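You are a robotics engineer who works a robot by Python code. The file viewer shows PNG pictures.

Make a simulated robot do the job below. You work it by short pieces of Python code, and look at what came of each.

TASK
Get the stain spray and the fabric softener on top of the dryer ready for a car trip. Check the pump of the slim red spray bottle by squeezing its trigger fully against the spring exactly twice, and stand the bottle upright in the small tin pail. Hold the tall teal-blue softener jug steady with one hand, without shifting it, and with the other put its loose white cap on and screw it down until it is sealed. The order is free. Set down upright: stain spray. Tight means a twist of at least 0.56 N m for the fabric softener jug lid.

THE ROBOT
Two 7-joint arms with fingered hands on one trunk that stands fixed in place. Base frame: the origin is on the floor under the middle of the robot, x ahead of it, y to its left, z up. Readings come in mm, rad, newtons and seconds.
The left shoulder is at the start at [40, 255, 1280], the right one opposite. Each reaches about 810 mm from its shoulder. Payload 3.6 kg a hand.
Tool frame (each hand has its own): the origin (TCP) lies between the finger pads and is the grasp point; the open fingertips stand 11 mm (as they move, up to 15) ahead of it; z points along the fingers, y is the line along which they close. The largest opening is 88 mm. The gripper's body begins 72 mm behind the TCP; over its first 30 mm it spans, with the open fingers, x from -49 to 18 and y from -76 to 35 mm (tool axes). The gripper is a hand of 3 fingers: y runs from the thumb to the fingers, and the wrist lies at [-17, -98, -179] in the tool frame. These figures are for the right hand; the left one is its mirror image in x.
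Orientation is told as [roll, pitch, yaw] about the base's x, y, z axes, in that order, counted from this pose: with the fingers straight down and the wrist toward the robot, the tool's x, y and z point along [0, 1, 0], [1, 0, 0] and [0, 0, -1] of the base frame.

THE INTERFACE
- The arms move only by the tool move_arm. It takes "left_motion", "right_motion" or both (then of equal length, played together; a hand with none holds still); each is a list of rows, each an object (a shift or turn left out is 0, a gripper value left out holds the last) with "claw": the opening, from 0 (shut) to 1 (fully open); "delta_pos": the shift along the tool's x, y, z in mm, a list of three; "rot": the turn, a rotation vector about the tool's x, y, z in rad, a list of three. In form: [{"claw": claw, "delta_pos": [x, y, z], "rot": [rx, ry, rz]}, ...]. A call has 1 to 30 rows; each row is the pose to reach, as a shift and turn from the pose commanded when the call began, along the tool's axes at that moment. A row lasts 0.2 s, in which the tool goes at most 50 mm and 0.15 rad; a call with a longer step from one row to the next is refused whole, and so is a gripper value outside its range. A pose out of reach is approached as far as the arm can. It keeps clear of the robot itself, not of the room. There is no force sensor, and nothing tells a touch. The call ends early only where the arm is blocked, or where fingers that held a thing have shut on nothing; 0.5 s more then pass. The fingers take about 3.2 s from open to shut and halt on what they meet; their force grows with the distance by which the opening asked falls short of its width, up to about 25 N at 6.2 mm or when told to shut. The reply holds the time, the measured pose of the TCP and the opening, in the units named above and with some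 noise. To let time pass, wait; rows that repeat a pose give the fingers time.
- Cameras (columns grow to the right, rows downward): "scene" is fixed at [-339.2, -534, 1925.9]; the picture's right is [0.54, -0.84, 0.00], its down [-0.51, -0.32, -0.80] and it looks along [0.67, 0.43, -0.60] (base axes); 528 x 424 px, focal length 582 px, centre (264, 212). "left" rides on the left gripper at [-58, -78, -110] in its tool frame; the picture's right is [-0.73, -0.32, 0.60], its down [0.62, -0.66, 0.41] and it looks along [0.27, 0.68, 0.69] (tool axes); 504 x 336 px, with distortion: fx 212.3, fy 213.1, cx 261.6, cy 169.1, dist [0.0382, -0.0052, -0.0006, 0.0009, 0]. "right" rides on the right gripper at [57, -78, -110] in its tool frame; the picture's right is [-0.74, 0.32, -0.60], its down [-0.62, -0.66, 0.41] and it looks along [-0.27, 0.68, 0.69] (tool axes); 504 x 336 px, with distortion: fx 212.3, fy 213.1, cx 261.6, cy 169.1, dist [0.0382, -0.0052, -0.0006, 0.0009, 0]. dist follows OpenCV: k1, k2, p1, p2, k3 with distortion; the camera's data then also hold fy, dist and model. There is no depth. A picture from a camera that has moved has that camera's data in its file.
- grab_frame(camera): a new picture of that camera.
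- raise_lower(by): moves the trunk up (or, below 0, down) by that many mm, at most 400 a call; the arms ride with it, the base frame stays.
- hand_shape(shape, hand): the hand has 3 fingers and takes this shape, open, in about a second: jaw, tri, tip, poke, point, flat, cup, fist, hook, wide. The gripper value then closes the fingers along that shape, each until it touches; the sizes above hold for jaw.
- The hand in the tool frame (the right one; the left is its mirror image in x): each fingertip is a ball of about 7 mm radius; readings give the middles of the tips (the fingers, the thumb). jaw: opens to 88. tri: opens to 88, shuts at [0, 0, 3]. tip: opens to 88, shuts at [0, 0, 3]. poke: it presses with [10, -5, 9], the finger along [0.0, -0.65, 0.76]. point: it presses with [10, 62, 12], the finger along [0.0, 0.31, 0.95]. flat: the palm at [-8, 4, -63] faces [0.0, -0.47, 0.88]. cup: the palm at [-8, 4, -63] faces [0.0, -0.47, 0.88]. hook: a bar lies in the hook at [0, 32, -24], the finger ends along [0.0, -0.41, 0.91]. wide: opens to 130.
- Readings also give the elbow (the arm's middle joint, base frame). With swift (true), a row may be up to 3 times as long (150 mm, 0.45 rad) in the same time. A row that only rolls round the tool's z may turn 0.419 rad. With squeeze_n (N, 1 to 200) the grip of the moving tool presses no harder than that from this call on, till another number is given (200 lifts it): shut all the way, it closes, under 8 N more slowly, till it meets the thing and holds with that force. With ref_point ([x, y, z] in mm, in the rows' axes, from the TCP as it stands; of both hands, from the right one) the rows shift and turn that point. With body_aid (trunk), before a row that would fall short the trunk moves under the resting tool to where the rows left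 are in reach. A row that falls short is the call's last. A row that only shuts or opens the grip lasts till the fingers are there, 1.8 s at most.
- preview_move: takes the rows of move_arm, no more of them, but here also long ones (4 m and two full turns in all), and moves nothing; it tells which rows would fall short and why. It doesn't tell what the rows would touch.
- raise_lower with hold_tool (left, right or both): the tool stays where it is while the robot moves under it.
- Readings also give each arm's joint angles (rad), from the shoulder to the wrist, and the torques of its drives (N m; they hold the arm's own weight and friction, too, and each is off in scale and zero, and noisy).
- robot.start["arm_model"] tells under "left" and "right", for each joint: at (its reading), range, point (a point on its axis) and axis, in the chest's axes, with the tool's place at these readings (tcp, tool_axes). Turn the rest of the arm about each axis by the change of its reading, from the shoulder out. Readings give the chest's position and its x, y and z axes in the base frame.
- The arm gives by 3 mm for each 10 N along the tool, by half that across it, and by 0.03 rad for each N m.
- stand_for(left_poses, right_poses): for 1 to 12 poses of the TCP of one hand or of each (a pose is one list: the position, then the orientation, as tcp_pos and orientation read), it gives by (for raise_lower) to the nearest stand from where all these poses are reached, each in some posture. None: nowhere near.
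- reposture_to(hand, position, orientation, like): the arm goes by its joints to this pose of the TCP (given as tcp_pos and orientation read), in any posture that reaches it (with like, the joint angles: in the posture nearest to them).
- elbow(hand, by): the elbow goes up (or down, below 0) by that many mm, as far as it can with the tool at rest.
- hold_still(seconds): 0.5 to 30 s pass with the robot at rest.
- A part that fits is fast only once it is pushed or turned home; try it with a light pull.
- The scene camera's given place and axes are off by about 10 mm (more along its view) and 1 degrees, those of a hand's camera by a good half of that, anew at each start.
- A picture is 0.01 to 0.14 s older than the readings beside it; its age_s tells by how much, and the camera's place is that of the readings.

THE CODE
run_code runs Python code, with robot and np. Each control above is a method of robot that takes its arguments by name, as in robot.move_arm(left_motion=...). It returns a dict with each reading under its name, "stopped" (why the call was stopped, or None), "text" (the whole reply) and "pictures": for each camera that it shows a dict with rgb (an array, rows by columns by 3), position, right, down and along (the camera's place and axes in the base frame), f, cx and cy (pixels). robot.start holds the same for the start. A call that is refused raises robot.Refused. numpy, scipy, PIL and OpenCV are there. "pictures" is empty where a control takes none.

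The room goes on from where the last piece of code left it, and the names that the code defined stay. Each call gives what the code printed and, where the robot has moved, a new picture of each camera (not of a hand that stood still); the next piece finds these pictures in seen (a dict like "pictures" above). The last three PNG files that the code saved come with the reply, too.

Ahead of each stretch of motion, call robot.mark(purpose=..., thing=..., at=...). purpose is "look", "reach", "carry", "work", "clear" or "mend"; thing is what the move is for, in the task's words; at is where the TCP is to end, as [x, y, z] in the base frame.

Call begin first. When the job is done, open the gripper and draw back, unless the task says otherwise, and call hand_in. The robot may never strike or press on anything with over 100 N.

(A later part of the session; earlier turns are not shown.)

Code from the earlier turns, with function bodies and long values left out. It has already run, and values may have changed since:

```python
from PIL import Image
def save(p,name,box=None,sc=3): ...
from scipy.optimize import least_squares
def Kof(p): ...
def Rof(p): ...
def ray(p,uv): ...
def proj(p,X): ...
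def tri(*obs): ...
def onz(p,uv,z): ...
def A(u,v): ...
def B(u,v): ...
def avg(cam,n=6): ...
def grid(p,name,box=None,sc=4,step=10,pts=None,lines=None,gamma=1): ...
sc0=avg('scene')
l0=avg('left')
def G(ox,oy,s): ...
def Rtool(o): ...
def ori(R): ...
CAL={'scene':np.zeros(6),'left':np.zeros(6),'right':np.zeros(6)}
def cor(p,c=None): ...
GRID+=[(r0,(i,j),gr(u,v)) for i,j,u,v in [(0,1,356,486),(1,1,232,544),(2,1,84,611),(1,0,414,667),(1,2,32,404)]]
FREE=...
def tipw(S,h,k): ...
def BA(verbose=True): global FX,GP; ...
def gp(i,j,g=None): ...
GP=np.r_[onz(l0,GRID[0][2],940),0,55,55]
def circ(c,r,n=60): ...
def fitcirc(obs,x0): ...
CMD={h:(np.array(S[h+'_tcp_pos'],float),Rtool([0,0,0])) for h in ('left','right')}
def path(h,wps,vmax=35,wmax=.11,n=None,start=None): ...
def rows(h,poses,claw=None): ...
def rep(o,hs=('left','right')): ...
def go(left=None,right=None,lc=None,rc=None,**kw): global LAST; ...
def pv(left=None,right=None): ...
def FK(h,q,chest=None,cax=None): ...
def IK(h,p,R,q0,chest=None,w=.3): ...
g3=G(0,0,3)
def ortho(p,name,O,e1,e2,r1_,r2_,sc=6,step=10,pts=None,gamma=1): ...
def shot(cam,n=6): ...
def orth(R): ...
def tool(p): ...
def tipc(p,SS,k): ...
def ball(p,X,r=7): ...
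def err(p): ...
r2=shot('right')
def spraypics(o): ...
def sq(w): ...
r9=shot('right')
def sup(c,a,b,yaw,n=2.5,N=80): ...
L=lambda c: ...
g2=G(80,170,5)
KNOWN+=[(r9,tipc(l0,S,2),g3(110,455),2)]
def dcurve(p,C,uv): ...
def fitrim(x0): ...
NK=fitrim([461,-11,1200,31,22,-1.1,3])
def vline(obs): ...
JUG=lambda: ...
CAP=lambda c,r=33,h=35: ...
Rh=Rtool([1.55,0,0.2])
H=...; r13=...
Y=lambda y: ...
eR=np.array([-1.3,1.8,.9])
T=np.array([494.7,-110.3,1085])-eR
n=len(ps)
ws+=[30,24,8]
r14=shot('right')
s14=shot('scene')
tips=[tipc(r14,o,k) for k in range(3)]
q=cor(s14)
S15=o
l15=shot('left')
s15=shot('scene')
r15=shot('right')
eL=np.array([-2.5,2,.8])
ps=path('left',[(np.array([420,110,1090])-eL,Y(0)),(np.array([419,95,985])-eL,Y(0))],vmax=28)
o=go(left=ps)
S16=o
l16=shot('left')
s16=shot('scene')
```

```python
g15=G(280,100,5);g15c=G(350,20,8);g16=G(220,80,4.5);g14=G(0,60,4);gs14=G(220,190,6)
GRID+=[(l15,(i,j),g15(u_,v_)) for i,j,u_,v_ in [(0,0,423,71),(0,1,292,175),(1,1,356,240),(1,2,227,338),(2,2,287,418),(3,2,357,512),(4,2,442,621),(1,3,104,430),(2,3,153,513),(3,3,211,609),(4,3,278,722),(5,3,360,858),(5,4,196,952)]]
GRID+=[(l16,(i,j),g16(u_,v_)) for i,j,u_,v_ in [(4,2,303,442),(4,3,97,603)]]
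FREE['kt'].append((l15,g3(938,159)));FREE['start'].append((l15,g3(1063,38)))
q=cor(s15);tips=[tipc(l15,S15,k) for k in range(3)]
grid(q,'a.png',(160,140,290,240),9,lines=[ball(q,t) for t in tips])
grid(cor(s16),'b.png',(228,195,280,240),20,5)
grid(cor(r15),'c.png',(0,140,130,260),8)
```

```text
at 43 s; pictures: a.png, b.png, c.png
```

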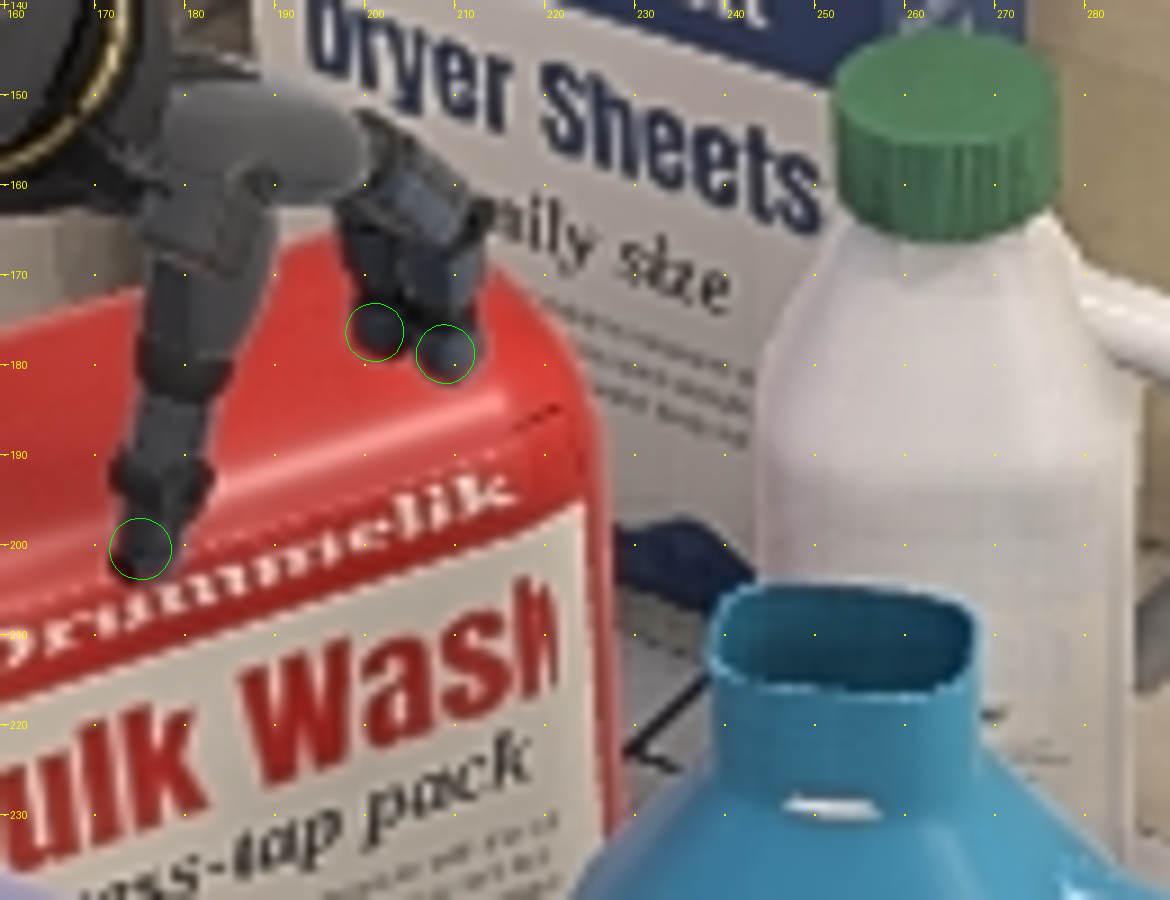

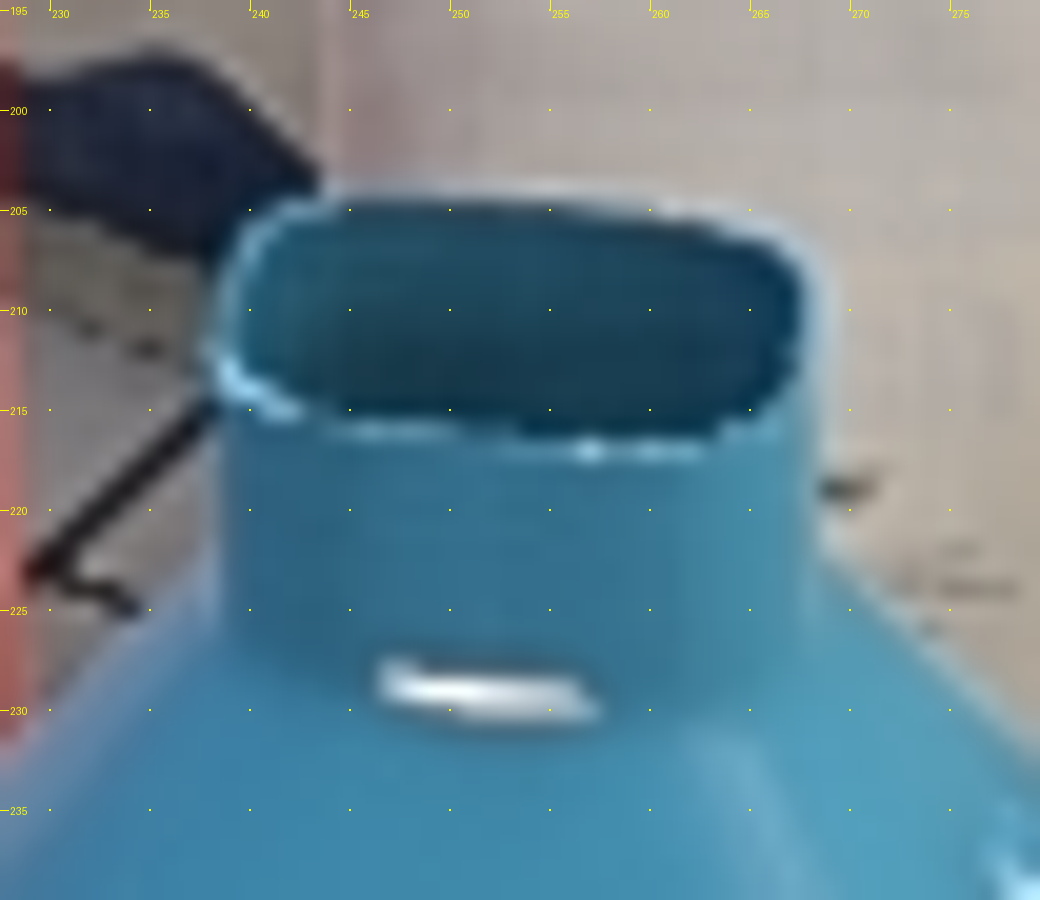

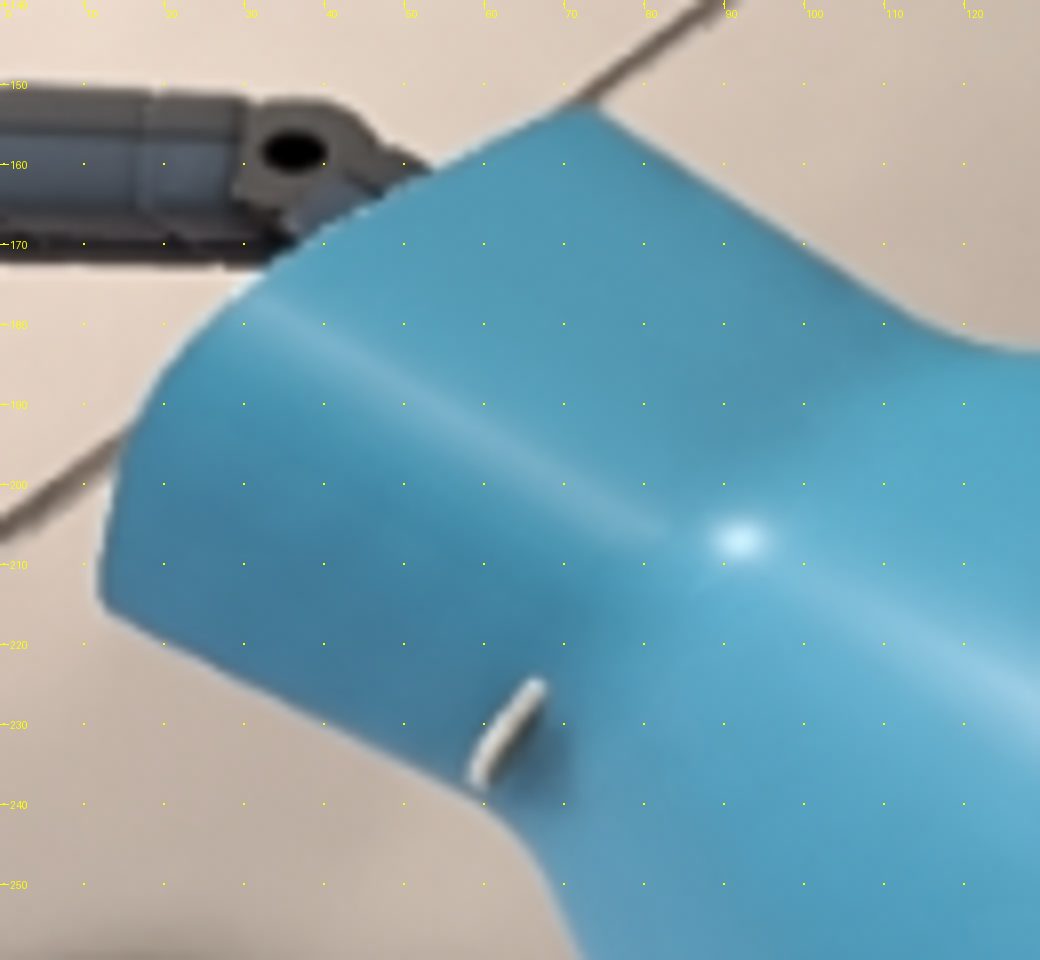

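```python
ga=G(160,140,9);gb=G(228,195,20);gc=G(0,140,8)
KNOWN+=[(s15,tipc(l15,S15,2),ga(143,549),1.),(s15,tipc(l15,S15,0),ga(451,349),1.),(s15,tipc(l15,S15,1),ga(383,326),1.)]
RIM2=[(l15,np.array([g15c(*q) for q in [(148,715),(175,610),(250,485),(340,355),(430,262),(520,212),(650,192),(850,187),(920,210),(941,270),(895,405),(815,535),(720,655),(620,755),(520,808),(420,824),(300,807),(185,782)]])),
(s16,np.array([gb(*q) for q in [(212,350),(228,275),(275,208),(450,193),(620,204),(760,230),(820,300),(800,400),(700,457),(560,456),(380,440),(260,412)]])),
(r15,np.array([gc(*q) for q in [(97,590),(112,480),(135,415),(200,330),(330,228),(480,147),(570,103)]]))]
CT=[(l15,np.array([g15(*q) for q in [(398,780),(420,712),(480,673),(540,671),(620,710),(675,780),(682,850),(640,920),(570,940),(490,922),(425,860)]])),
(l16,np.array([g16(*q) for q in [(152,700),(175,595),(235,517),(330,477),(420,500),(512,640),(500,750),(445,840),(370,885)]]))]
CB=[(l16,np.array([g16(*q) for q in [(578,710),(565,790),(520,865),(440,907),(380,908),(560,625)]]))]
def BA2():
    global GP,FX,NK,CP,DV
    names=list(FREE);cams=['scene','left','right']
    views={}
    for p in [g[0] for g in GRID]+[p for n in names for p,_ in FREE[n]]+[p for p,_ in RIM2+CT]:
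        if p['cam']!='scene': views[id(p)]=p
    vid={k:i for i,k in enumerate(views)};nf=24+3*len(names)
    x0=np.r_[np.concatenate([CAL[c] for c in cams]),GP,np.concatenate([tri(*[(cor(p),uv) for p,uv in FREE[n]])[0] for n in names]),NK,[419,92,948,36],np.zeros(6*len(vid))]
    def res(x):
        C={c:x[6*i:6*i+6] for i,c in enumerate(cams)};g=x[18:24];r=[];nk=x[nf:nf+7];cp=x[nf+7:nf+11];dv=x[nf+11:].reshape(-1,6);cache={}
        def cc(p,own=False):
            k=(id(p),own)
            if k not in cache: cache[k]=cor(p,C[p['cam']]+(dv[vid[id(p)]] if id(p) in vid and not own else 0))
            return cache[k]
        r.append(C['scene']/np.array([7,7,12,.012,.012,.012]))
        for c in cams[1:]: r.append(C[c]/np.array([4,4,6,.007,.007,.007]))
        r.append((dv/np.array([.8,.8,.8,.0015,.0015,.0015])).ravel())
        for p,(i,j),uv in GRID: r.append((proj(cc(p),gp(i,j,g))[0]-uv)/.4)
        for k,n in enumerate(names):
            for p,uv in FREE[n]: r.append((proj(cc(p),x[24+3*k:27+3*k])[0]-uv)/.7)
        for p,X,uv,s in KNOWN: r.append((proj(cc(p,np.linalg.norm(X-p['position'])<200),X)[0]-uv)/s)
        for p,uv in RIM2: r.append(dcurve(cc(p),sup(nk[:3],*nk[3:],N=160),uv)/.6)
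        for p,uv in CT: r.append(dcurve(cc(p),circ(cp[:3],cp[3],100),uv)/.7)
        for p,uv in CB: r.append(dcurve(cc(p),circ([cp[0],cp[1],g[2]],cp[3],100),uv)/.7)
        return np.concatenate(r)
    s=least_squares(res,x0,loss='soft_l1',f_scale=2,x_scale='jac',max_nfev=25)
    for i,c in enumerate(cams): CAL[c]=s.x[6*i:6*i+6]
    GP=s.x[18:24];NK=s.x[nf:nf+7];CP=s.x[nf+7:nf+11];DV={k:s.x[nf+11:].reshape(-1,6)[i] for k,i in vid.items()}
    sd=np.sqrt(np.diag(np.linalg.pinv(s.jac.T@s.jac)))
    print(CAL,'\nGP',GP,sd[18:24],'\nNK',NK,sd[nf:nf+7],'\nCP',CP,sd[nf+7:nf+11],s.cost,len(s.fun),np.abs(s.fun).max())
    print([DV[id(p)] for p in (l15,l16,r15)])
BA2()
```

```text
code22:3: RuntimeWarning: divide by zero encountered in power
  t=np.linspace(0,2*np.pi,N);x=a*np.sign(np.cos(t))*np.abs(np.cos(t))**(2/n);y=b*np.sign(np.sin(t))*np.abs(np.sin(t))**(2/n)
code22:3: RuntimeWarning: invalid value encountered in multiply
  t=np.linspace(0,2*np.pi,N);x=a*np.sign(np.cos(t))*np.abs(np.cos(t))**(2/n);y=b*np.sign(np.sin(t))*np.abs(np.sin(t))**(2/n)
{'scene': array([ 10.292,   2.958, -14.939,  -0.006,   0.004,   0.007]), 'left': array([ 0.818, -4.069, -2.975,  0.003,  0.001, -0.009]), 'right': array([ 5.428, -3.919,  3.829, -0.001, -0.002,  0.004])} 
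GP [691.925 -63.735 916.791  -0.004  51.653  71.404] [1.654 1.042 1.574 0.003 0.197 0.263] 
NK [ 455.986  -15.755 1204.773   31.706   21.82    -1.143    3.193] [0.818 0.762 0.836 0.312 0.241 0.011 0.143] 
CP [419.796  90.79  948.442  37.057] [1.035 1.004 1.665 0.33 ] 42.60347389740988 365 1.8772562393078256
[array([-0.31 , -0.273, -0.31 , -0.   ,  0.   ,  0.   ]), array([-0.086, -0.475, -0.285,  0.   , -0.   , -0.   ]), array([ 0.092,  0.638,  0.035, -0.   , -0.   , -0.   ])]
at 43 s; pictures: none, as the robot has not moved
```

```python
eL=np.array([-2.6,.3,2.7])
T=np.array([419.8,90.8,936.5])-eL
ps=path('left',[(T+[0,.5,20],Y(0)),(T,Y(0))],vmax=13)
ws=[88]*len(ps)
ps+=[(T,Y(0))]*2;ws+=[77,55]
o=go(left=ps,lc=[w/88 for w in ws]);S17=o;rep(o,['right'])
l17=shot('left');err(l17)
tips=[tipc(l17,o,k) for k in range(3)];q=cor(l17);print(tips)
grid(q,'a.png',(170,100,400,336),4.5,10,lines=[circ(CP[:3],CP[3]),circ([CP[0],CP[1],GP[2]],CP[3])]+[ball(q,t) for t in tips],gamma=.7)
```

```text
t 45.4 stopped stopped in row 5 (left hand): the arm was blocked; the commanded pose is now the measured one chest [23.4, -0.7, 1279.5]
left [428.3, 92.2, 968.7] [-0.001, -0.019, 0.007] w 88.0 tips [[-10.2, 51.1, 2.4], [10.6, 50.5, 3.2], [0.3, -50.8, 0.8]] 
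  q [1.396, 0.543, -1.798, 2.119, 0.55, -1.466, 1.737] tau [13.35, 0.33, 4.96, 1.25, -0.61, 0.03, 0.02] elbow [312.9, 388.9, 1211.9]
clock: 45.4
left_tcp_pos: [428.3, 92.2, 968.7]
left_orientation: [-0.001, -0.019, 0.007]
left_width: 88.0
left_shape: jaw
left_fingertips: [[-10.2, 51.1, 2.4], [10.6, 50.5, 3.2], [0.3, -50.8, 0.8]]
left_joint angles: [1.396, 0.543, -1.798, 2.119, 0.55, -1.466, 1.737]
left_joint torques: [13.35, 0.33, 4.96, 1.25, -0.61, 0.03, 0.02]
left_elbow: [312.9, 388.9, 1211.9]
right_tcp_pos: [496.6, -110.7, 1086.5]
right_orientation: [1.548, -0.003, 0.198]
right_width: 20.4
right_shape: jaw
right_fingertips: [[9.9, 16.9, 2.5], [-10.0, 17.3, 3.0], [0.5, -15.6, 2.0]]
right_joint angles: [0.436, 0.567, -0.447, 1.674, -1.164, 0.714, -2.826]
right_joint torques: [5.52, 2.03, 3.88, 2.08, 0.41, 0.09, -0.19]
right_elbow: [166.9, -413.4, 1038.5]
left joints allow a turn about the tool's z of: [1.222, -1.396]
trunk travel left (down, up): [-422.0, 335.0]
chest position: [23.4, -0.7, 1279.5]
chest axes: [[0.9985, 0.0, -0.055], [0.0, 1.0, 0.0006], [0.055, -0.0006, 0.9985]]
stopped in row 5 (left hand): the arm was blocked; the commanded pose is now the measured one
t 45.4 stopped stopped in row 5 (left hand): the arm was blocked; the commanded pose is now the measured one chest [23.4, -0.7, 1279.5]
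right [496.6, -110.7, 1086.5] [1.548, -0.003, 0.198] w 20.4 tips [[9.9, 16.9, 2.5], [-10.0, 17.3, 3.0], [0.5, -15.6, 2.0]] 
  q [0.436, 0.567, -0.447, 1.674, -1.164, 0.714, -2.826] tau [5.52, 2.03, 3.88, 2.08, 0.41, 0.09, -0.19] elbow [166.9, -413.4, 1038.5]
actual [427.879  92.169 967.368] [ 0.004 -0.02   0.005] err [ 5.479  1.669 33.568]
[array([479.065,  82.222, 965.943]), array([478.38 , 103.021, 965.205]), array([377.103,  92.23 , 965.565])]
at 45 s; pictures: scene, left, a.png
```

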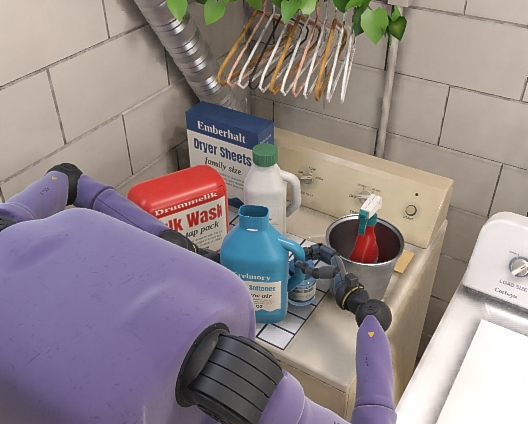

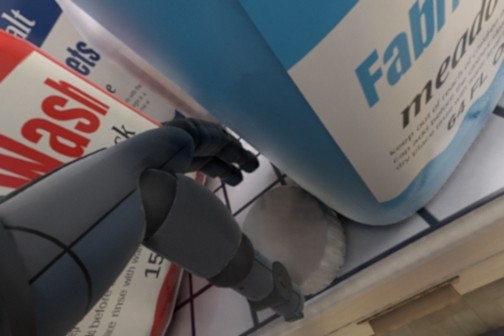

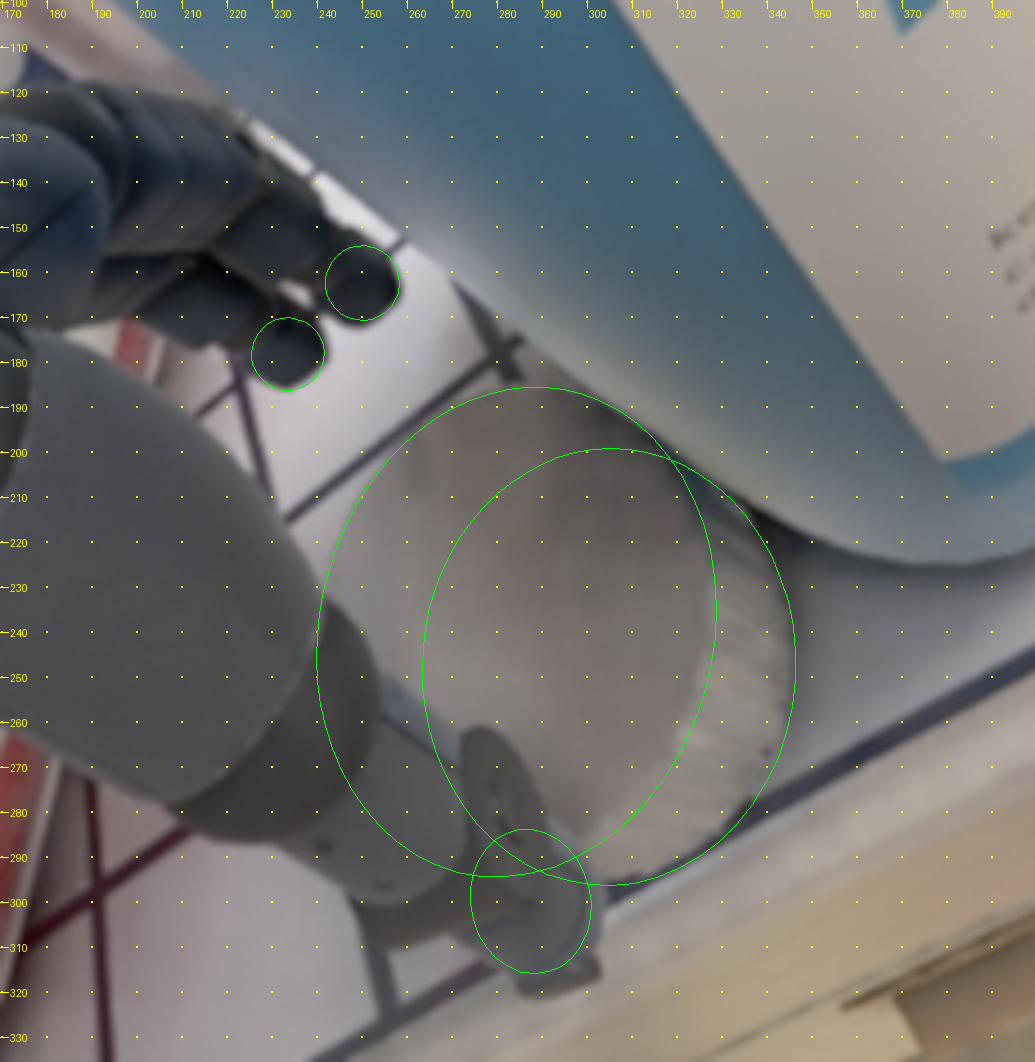

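```python
def sync(o,h): CMD[h]=(np.array(o[h+'_tcp_pos'],float),Rtool(o[h+'_orientation']))
sync(S17,'left')
s17=shot('scene');r17=shot('right')
def side(ps,name,box,sc):
    ims=[Image.fromarray(p['rgb'].astype(np.uint8)).crop(box).resize((int((box[2]-box[0])*sc),int((box[3]-box[1])*sc)),Image.BICUBIC) for p in ps]
    W=Image.new('RGB',(sum(i.width for i in ims),ims[0].height))
    for k,i in enumerate(ims): W.paste(i,(k*i.width,0))
    W.save(name)
side([s16,s17,{'rgb':np.clip(np.abs(s17['rgb']-s16['rgb'])*3,0,255)}],'a.png',(90,150,250,270),4)
side([r15,r17,{'rgb':np.clip(np.abs(r17['rgb']-r15['rgb'])*3,0,255)}],'b.png',(40,140,240,336),3)
grid(cor(r13),'c.png',(0,140,260,336),4)
print(FK('left',S17['left_joint angles'])[2]);print(FK('left',S16['left_joint angles'])[2])
print('tap base',tri((cor(r2),g2(112,662)),(cor(r9),G(0,200,5)(230,500)),(cor(sc0),A(55,487))))
```

```text
[[  39.309  186.8   1279.337]
 [  39.289  254.9   1279.281]
 [ 117.375  303.181 1261.265]
 [ 312.356  391.731 1209.621]
 [ 334.37   301.383 1182.898]
 [ 322.731  109.279 1146.916]
 [ 356.81   109.401 1103.768]]
[[  39.309  186.8   1279.337]
 [  39.288  254.9   1279.281]
 [ 116.15   304.853 1260.573]
 [ 309.365  397.272 1209.073]
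 [ 330.866  305.    1189.449]
 [ 317.747  110.904 1167.339]
 [ 350.914  110.919 1123.487]]
tap base (array([ 371.58 ,  314.623, 1126.589]), [0.9, 2.4, 1.5])
at 45 s; pictures: a.png, b.png, c.png
```

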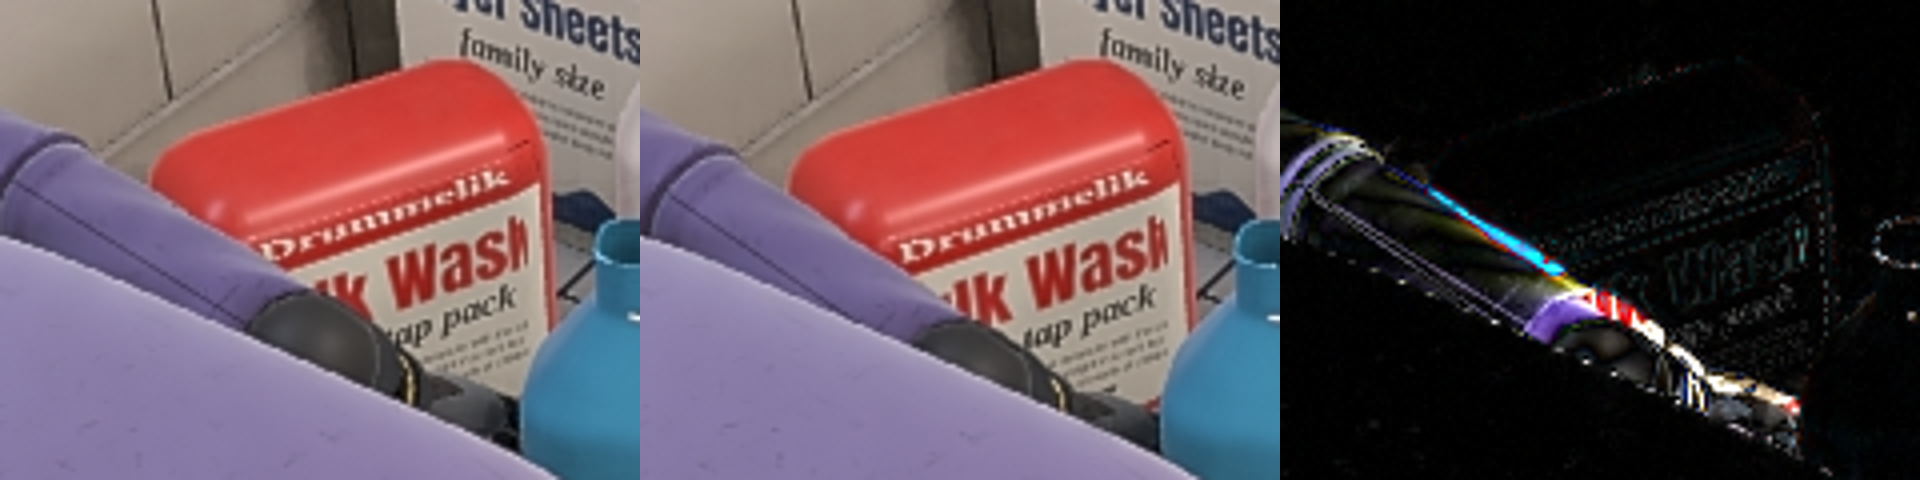

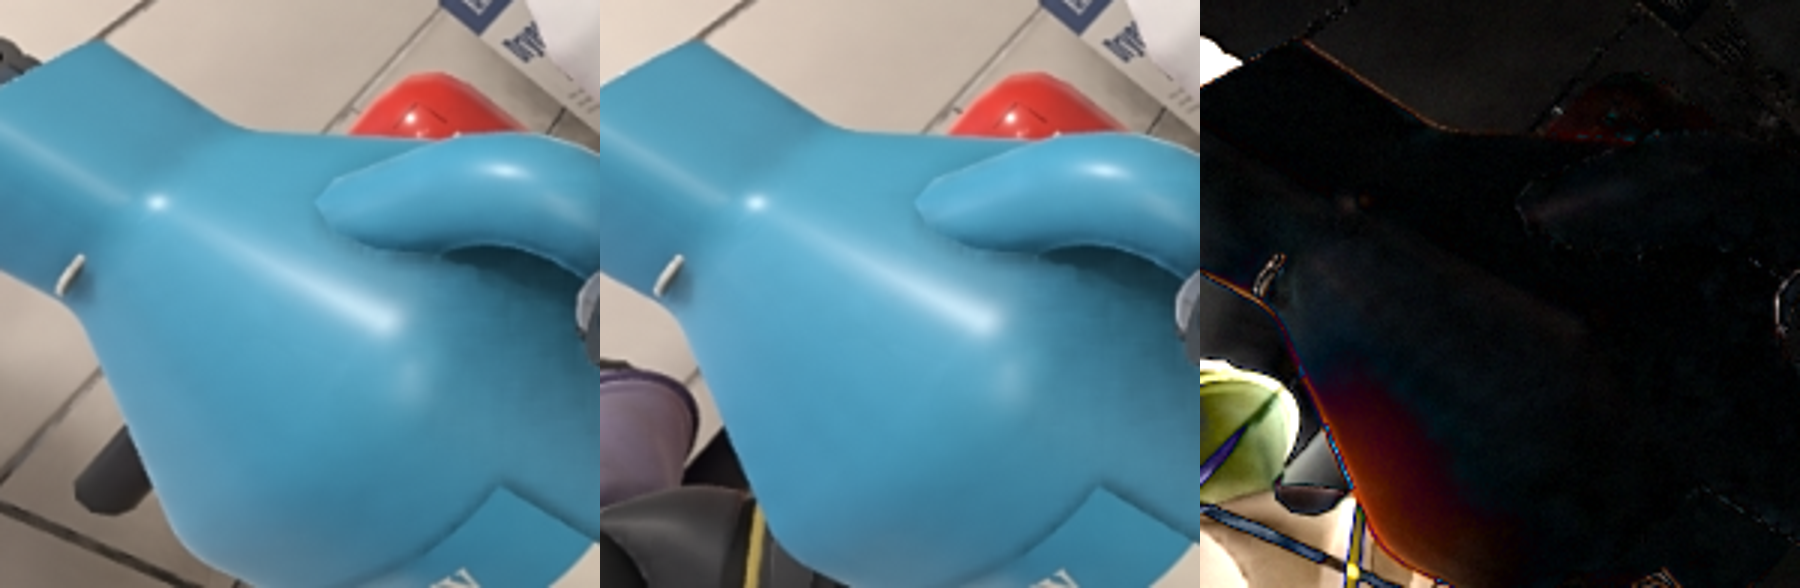

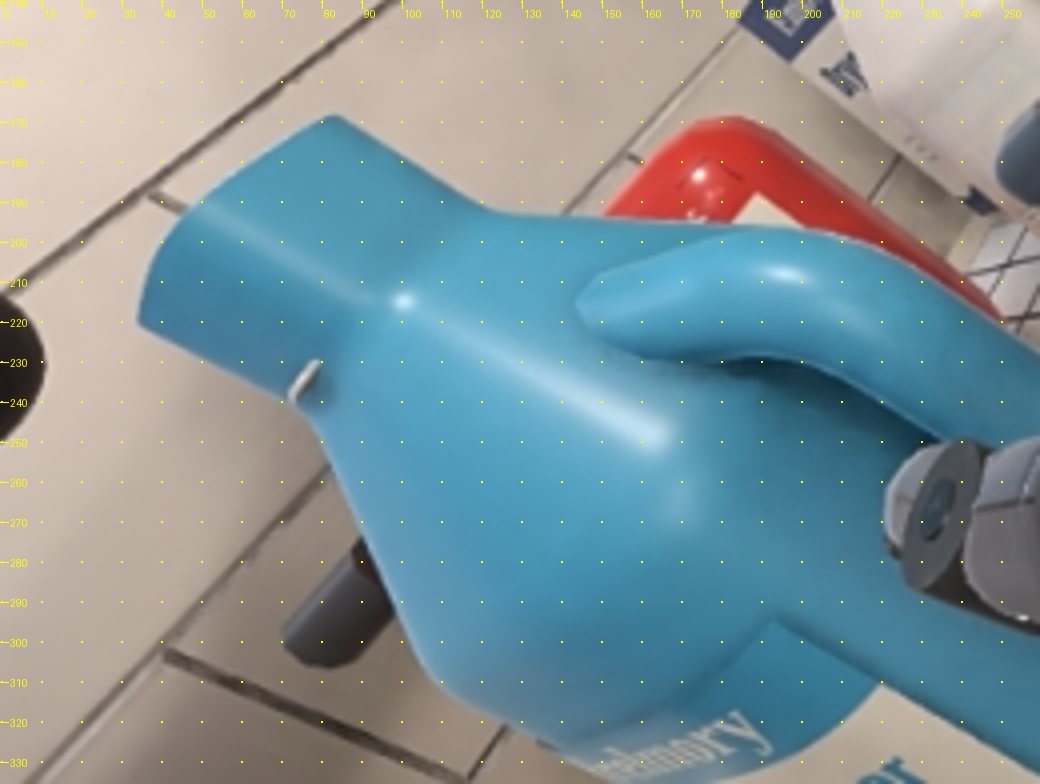

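```python
robot.mark(purpose='mend',thing='left elbow up, clear of the red pack, to reach the white cap',at=[428,92,968])
o=robot.elbow(hand='left',by=100);LAST=o;rep(o);S18=o
def clr(o):
    P=FK('left',o['left_joint angles'],o['chest position'],o['chest axes'])[2]
    F=np.r_[np.linspace(P[3],P[4],15),np.linspace(P[4],P[5],30)]
    Tp=np.linspace([327,347,1123],[400,298,1126],15)
    return round(np.linalg.norm(F[:,None]-Tp,axis=-1).min(),1)
print(clr(S16),clr(S17),clr(o));print(o['text'])
```

```text
t 46.7 stopped None chest [23.9, -1.1, 1279.3]
left [428.2, 92.0, 968.7] [-0.001, -0.019, 0.005] w 88.0 tips [[-10.2, 51.1, 2.4], [10.6, 50.5, 3.2], [0.3, -50.8, 0.8]] 
  q [1.768, 0.389, -2.203, 2.121, 0.67, -1.241, 2.063] tau [14.01, 0.64, 4.68, -0.41, -0.42, -0.12, 0.02] elbow [338.0, 348.2, 1306.0]
right [496.4, -110.6, 1086.5] [1.548, -0.003, 0.2] w 20.4 tips [[9.9, 16.9, 2.5], [-10.0, 17.3, 3.0], [0.5, -15.6, 2.0]] 
  q [0.436, 0.569, -0.447, 1.677, -1.166, 0.712, -2.822] tau [5.23, 2.56, 3.75, 2.25, 0.38, 0.06, -0.12] elbow [165.6, -411.8, 1038.6]
72.5 67.6 131.1
clock: 46.7
left_tcp_pos: [428.2, 92.0, 968.7]
left_orientation: [-0.001, -0.019, 0.005]
left_width: 88.0
left_shape: jaw
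left_fingertips: [[-10.2, 51.1, 2.4], [10.6, 50.5, 3.2], [0.3, -50.8, 0.8]]
left_joint angles: [1.768, 0.389, -2.203, 2.121, 0.67, -1.241, 2.063]
left_joint torques: [14.01, 0.64, 4.68, -0.41, -0.42, -0.12, 0.02]
left_elbow: [338.0, 348.2, 1306.0]
right_tcp_pos: [496.4, -110.6, 1086.5]
right_orientation: [1.548, -0.003, 0.2]
right_width: 20.4
right_shape: jaw
right_fingertips: [[9.9, 16.9, 2.5], [-10.0, 17.3, 3.0], [0.5, -15.6, 2.0]]
right_joint angles: [0.436, 0.569, -0.447, 1.677, -1.166, 0.712, -2.822]
right_joint torques: [5.23, 2.56, 3.75, 2.25, 0.38, 0.06, -0.12]
right_elbow: [165.6, -411.8, 1038.6]
trunk travel left (down, up): [-422.0, 335.0]
chest position: [23.9, -1.1, 1279.3]
chest axes: [[0.9985, 0.0001, -0.0555], [-0.0001, 1.0, 0.0007], [0.0555, -0.0007, 0.9985]]
at 47 s; pictures: scene
```

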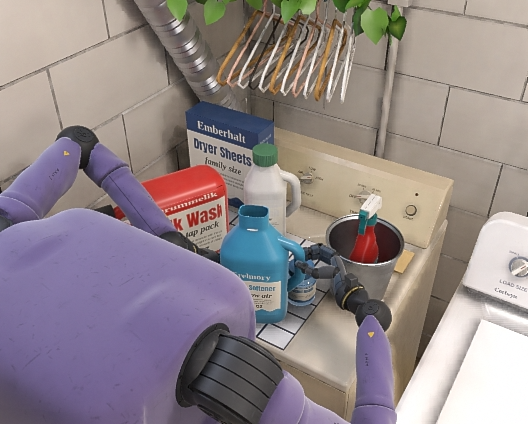

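```python
CMD['left']=(np.array([428.2,92.1,968.3]),Rtool([0.,-0.019,0.006]))
robot.mark(purpose='reach',thing='white cap of the softener jug',at=[419.8,90.8,936.5])
T=np.array([419.8,90.8,936.3])
ps=[(np.array([423,91.3,963]),Rtool([0,-.008,.002])),(T+[.3,0,19],Y(0)),(T+[0,0,8],Y(0)),(T,Y(0))]
o=go(left=ps);S19=o;print(clr(o))
l19=shot('left');err(l19)
def cappic(l,o,lines):
    tips=[tipc(l,o,k) for k in range(3)];q=cor(l);print(tips)
    grid(q,'a.png',(170,100,400,336),4.5,10,lines=lines+[ball(q,t) for t in tips],gamma=.7)
cappic(l19,o,[circ(CP[:3],CP[3]),circ([CP[0],CP[1],GP[2]],CP[3])])
```

```text
t 47.9 stopped None chest [23.6, -0.9, 1280.4]
left [419.3, 91.6, 936.3] [0.003, 0.001, 0.0] w 88.0 tips [[-10.2, 51.1, 2.4], [10.6, 50.5, 3.2], [0.3, -50.8, 0.8]] 
  q [1.676, 0.38, -2.215, 2.082, 0.602, -1.243, 2.075] tau [14.99, 0.63, 4.43, 0.53, -0.58, -0.11, 0.08] elbow [337.2, 348.1, 1279.0]
108.2
actual [419.139  91.422 935.924] [ 0.002 -0.003 -0.002] err [-0.661  0.622 -0.376]
[array([470.227,  81.13 , 933.663]), array([469.668, 101.932, 932.893]), array([368.343,  91.818, 934.971])]
at 48 s; pictures: scene, left, a.png
```

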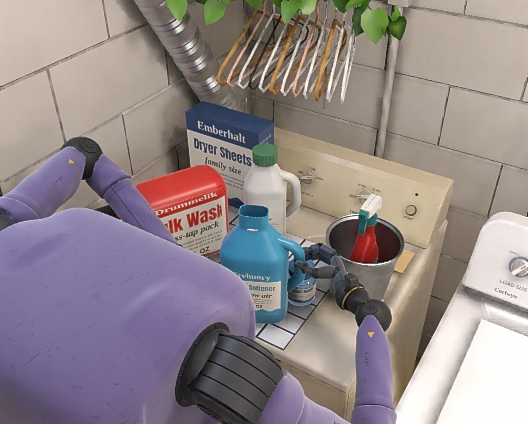

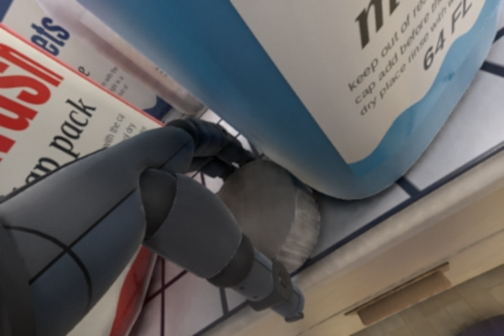

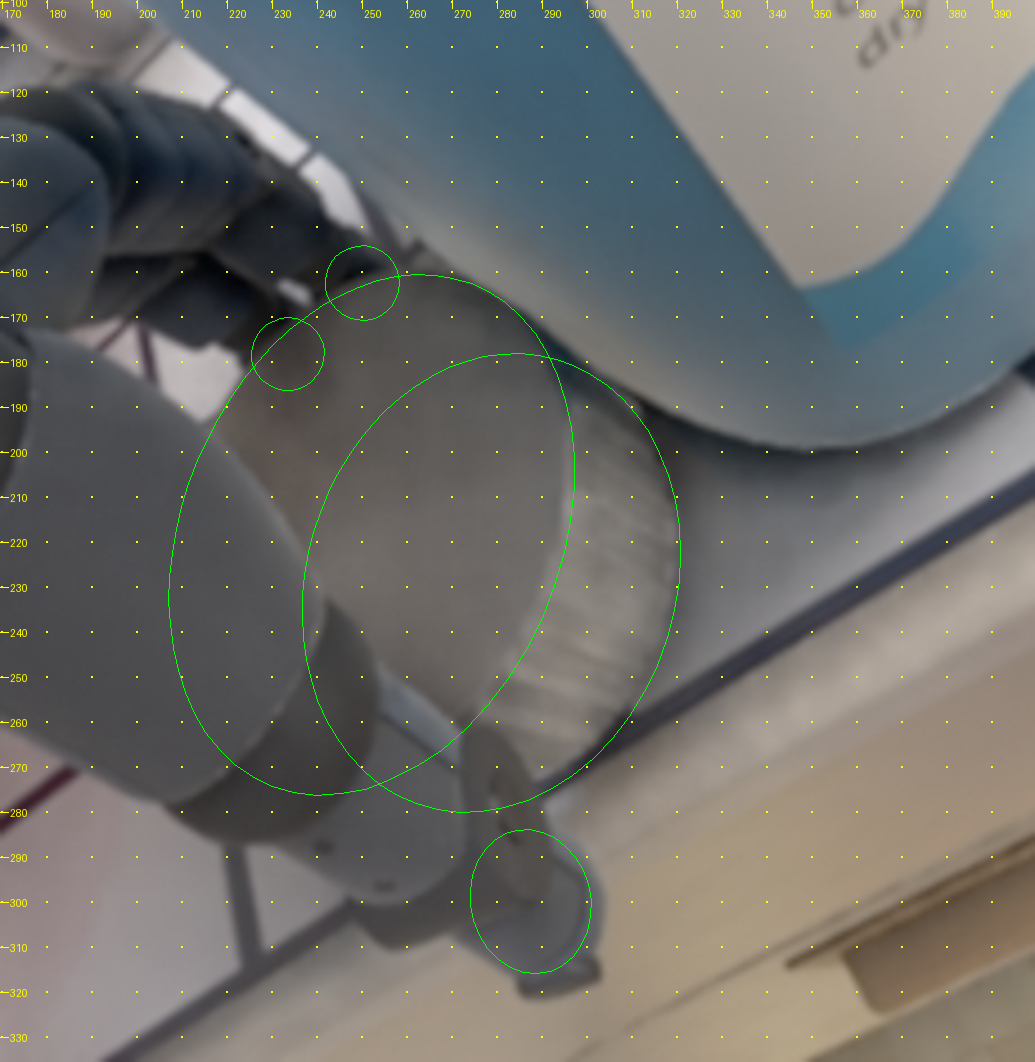

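```python
o=go(left=[(T,Y(0))],lc=58/88);S20=o;print(clr(o))
l20=shot('left');err(l20)
cappic(l20,o,[circ(CP[:3],CP[3]),circ([CP[0],CP[1],GP[2]],CP[3])])
```

```text
t 49.0 stopped None chest [23.6, -1.0, 1280.4]
left [419.2, 91.4, 936.6] [0.001, -0.001, 0.0] w 66.5 tips [[-10.5, 41.9, 2.9], [10.0, 42.6, 2.7], [0.1, -39.8, 2.1]] 
  q [1.676, 0.379, -2.215, 2.084, 0.602, -1.243, 2.075] tau [14.59, 0.33, 4.47, 0.34, -0.47, -0.07, 0.04] elbow [337.2, 348.1, 1279.0]
108.5
actual [419.052  91.303 936.123] [ 0.001 -0.003 -0.002] err [-0.748  0.503 -0.177]
[array([460.942,  80.732, 933.343]), array([461.678, 101.231, 933.572]), array([379.259,  91.476, 933.897])]
at 49 s; pictures: scene, left, a.png
```

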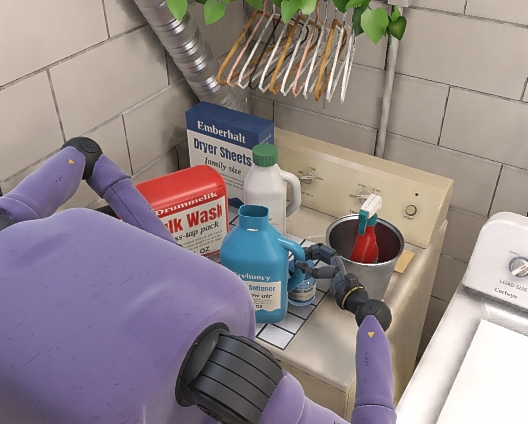

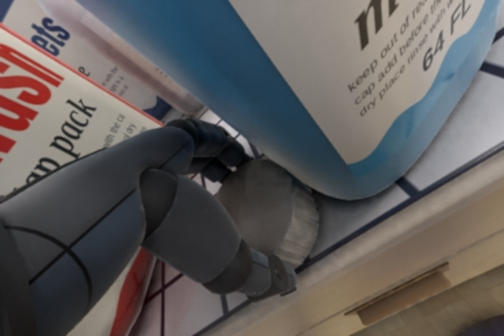

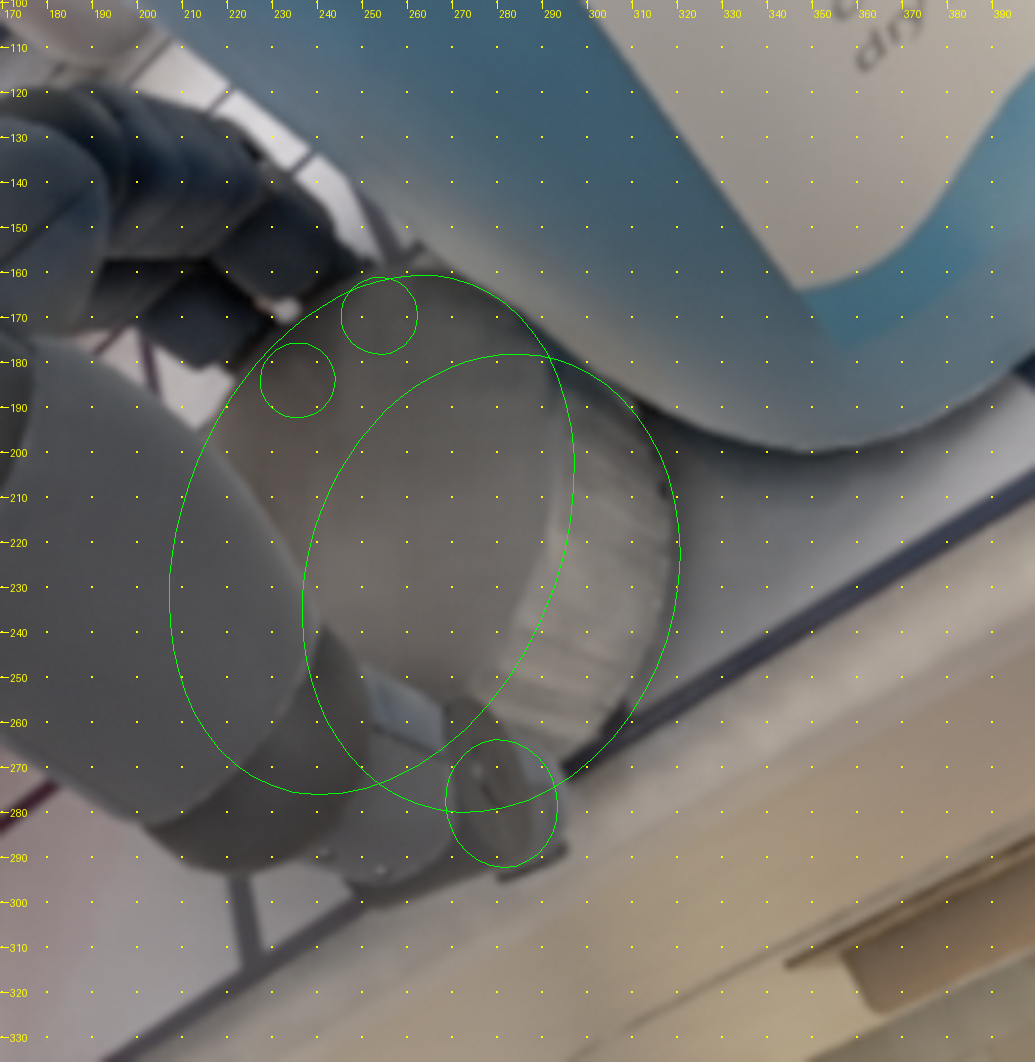

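```python
cin=np.array([0,1.8,0.])
def over(c,z,y): return (np.array([c[0],c[1],z])-Y(y)@cin,Y(y))
y0=1.25
ps=path('left',[([419,97,975],Y(0)),([419,99,1130],Y(0)),([426,80,1235],Y(.4)),([446,20,1256],Y(.95)),over(NK,1240,y0)],vmax=30,wmax=.11)
print(len(ps))
o=pv(left=ps+[over(NK,1195,y0)])
if 'every row is in reach' in o['text']:
    robot.mark(purpose='carry',thing='white cap onto the softener jug',at=[456,-16,1198])
    o=go(left=ps);S21=o;rep(o,['right']);print(clr(o))
    l21=shot('left');s21=shot('scene');r21=shot('right');eL=err(l21)
    def neckpics(l,s,r):
        t,R=tool(l);c=t+R@cin
        Ls=[circ(c+[0,0,12.3],36.3),circ(c-[0,0,19.3],36.3),sup(NK[:3],*NK[3:])]
        grid(cor(l),'a.png',(170,100,400,336),4.5,10,lines=Ls)
        grid(cor(s),'b.png',(215,160,295,245),12,10,lines=Ls)
        grid(cor(r),'c.png',(0,100,140,260),6,10,lines=Ls)
    neckpics(l21,s21,r21)
```

```text
21
every row is in reach
left fingertips at the last pose, as now bent (base frame): [[478.0, 19.0, 1192.0], [459.0, 26.0, 1192.0], [442.0, -55.0, 1192.0]]
t 54.1 stopped None chest [23.4, -1.1, 1280.2]
left [453.9, -17.4, 1239.8] [0.0, -0.001, 1.245] w 66.6 tips [[-9.8, 41.2, 2.5], [10.0, 41.9, 3.5], [0.1, -39.8, 2.1]] 
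  q [2.149, -0.19, -1.785, 1.189, 1.778, -2.023, 2.468] tau [14.35, 3.4, 3.64, -3.22, -0.51, -0.09, 0.03] elbow [301.8, 167.5, 1426.6]
t 54.1 stopped None chest [23.4, -1.1, 1280.2]
right [496.7, -110.8, 1086.4] [1.55, -0.001, 0.198] w 19.6 tips [[9.9, 16.9, 2.5], [-10.0, 17.3, 3.0], [-0.4, -16.8, 2.2]] 
  q [0.436, 0.565, -0.449, 1.672, -1.164, 0.714, -2.826] tau [5.28, 3.28, 4.41, 1.64, 0.19, -0.11, -0.07] elbow [164.5, -410.4, 1037.5]
341.4
actual [ 455.182  -17.372 1239.237] [ 0.002 -0.003  1.244] err [-0.237  0.091 -0.763]
at 54 s; pictures: scene, left, a.png, b.png, c.png
```

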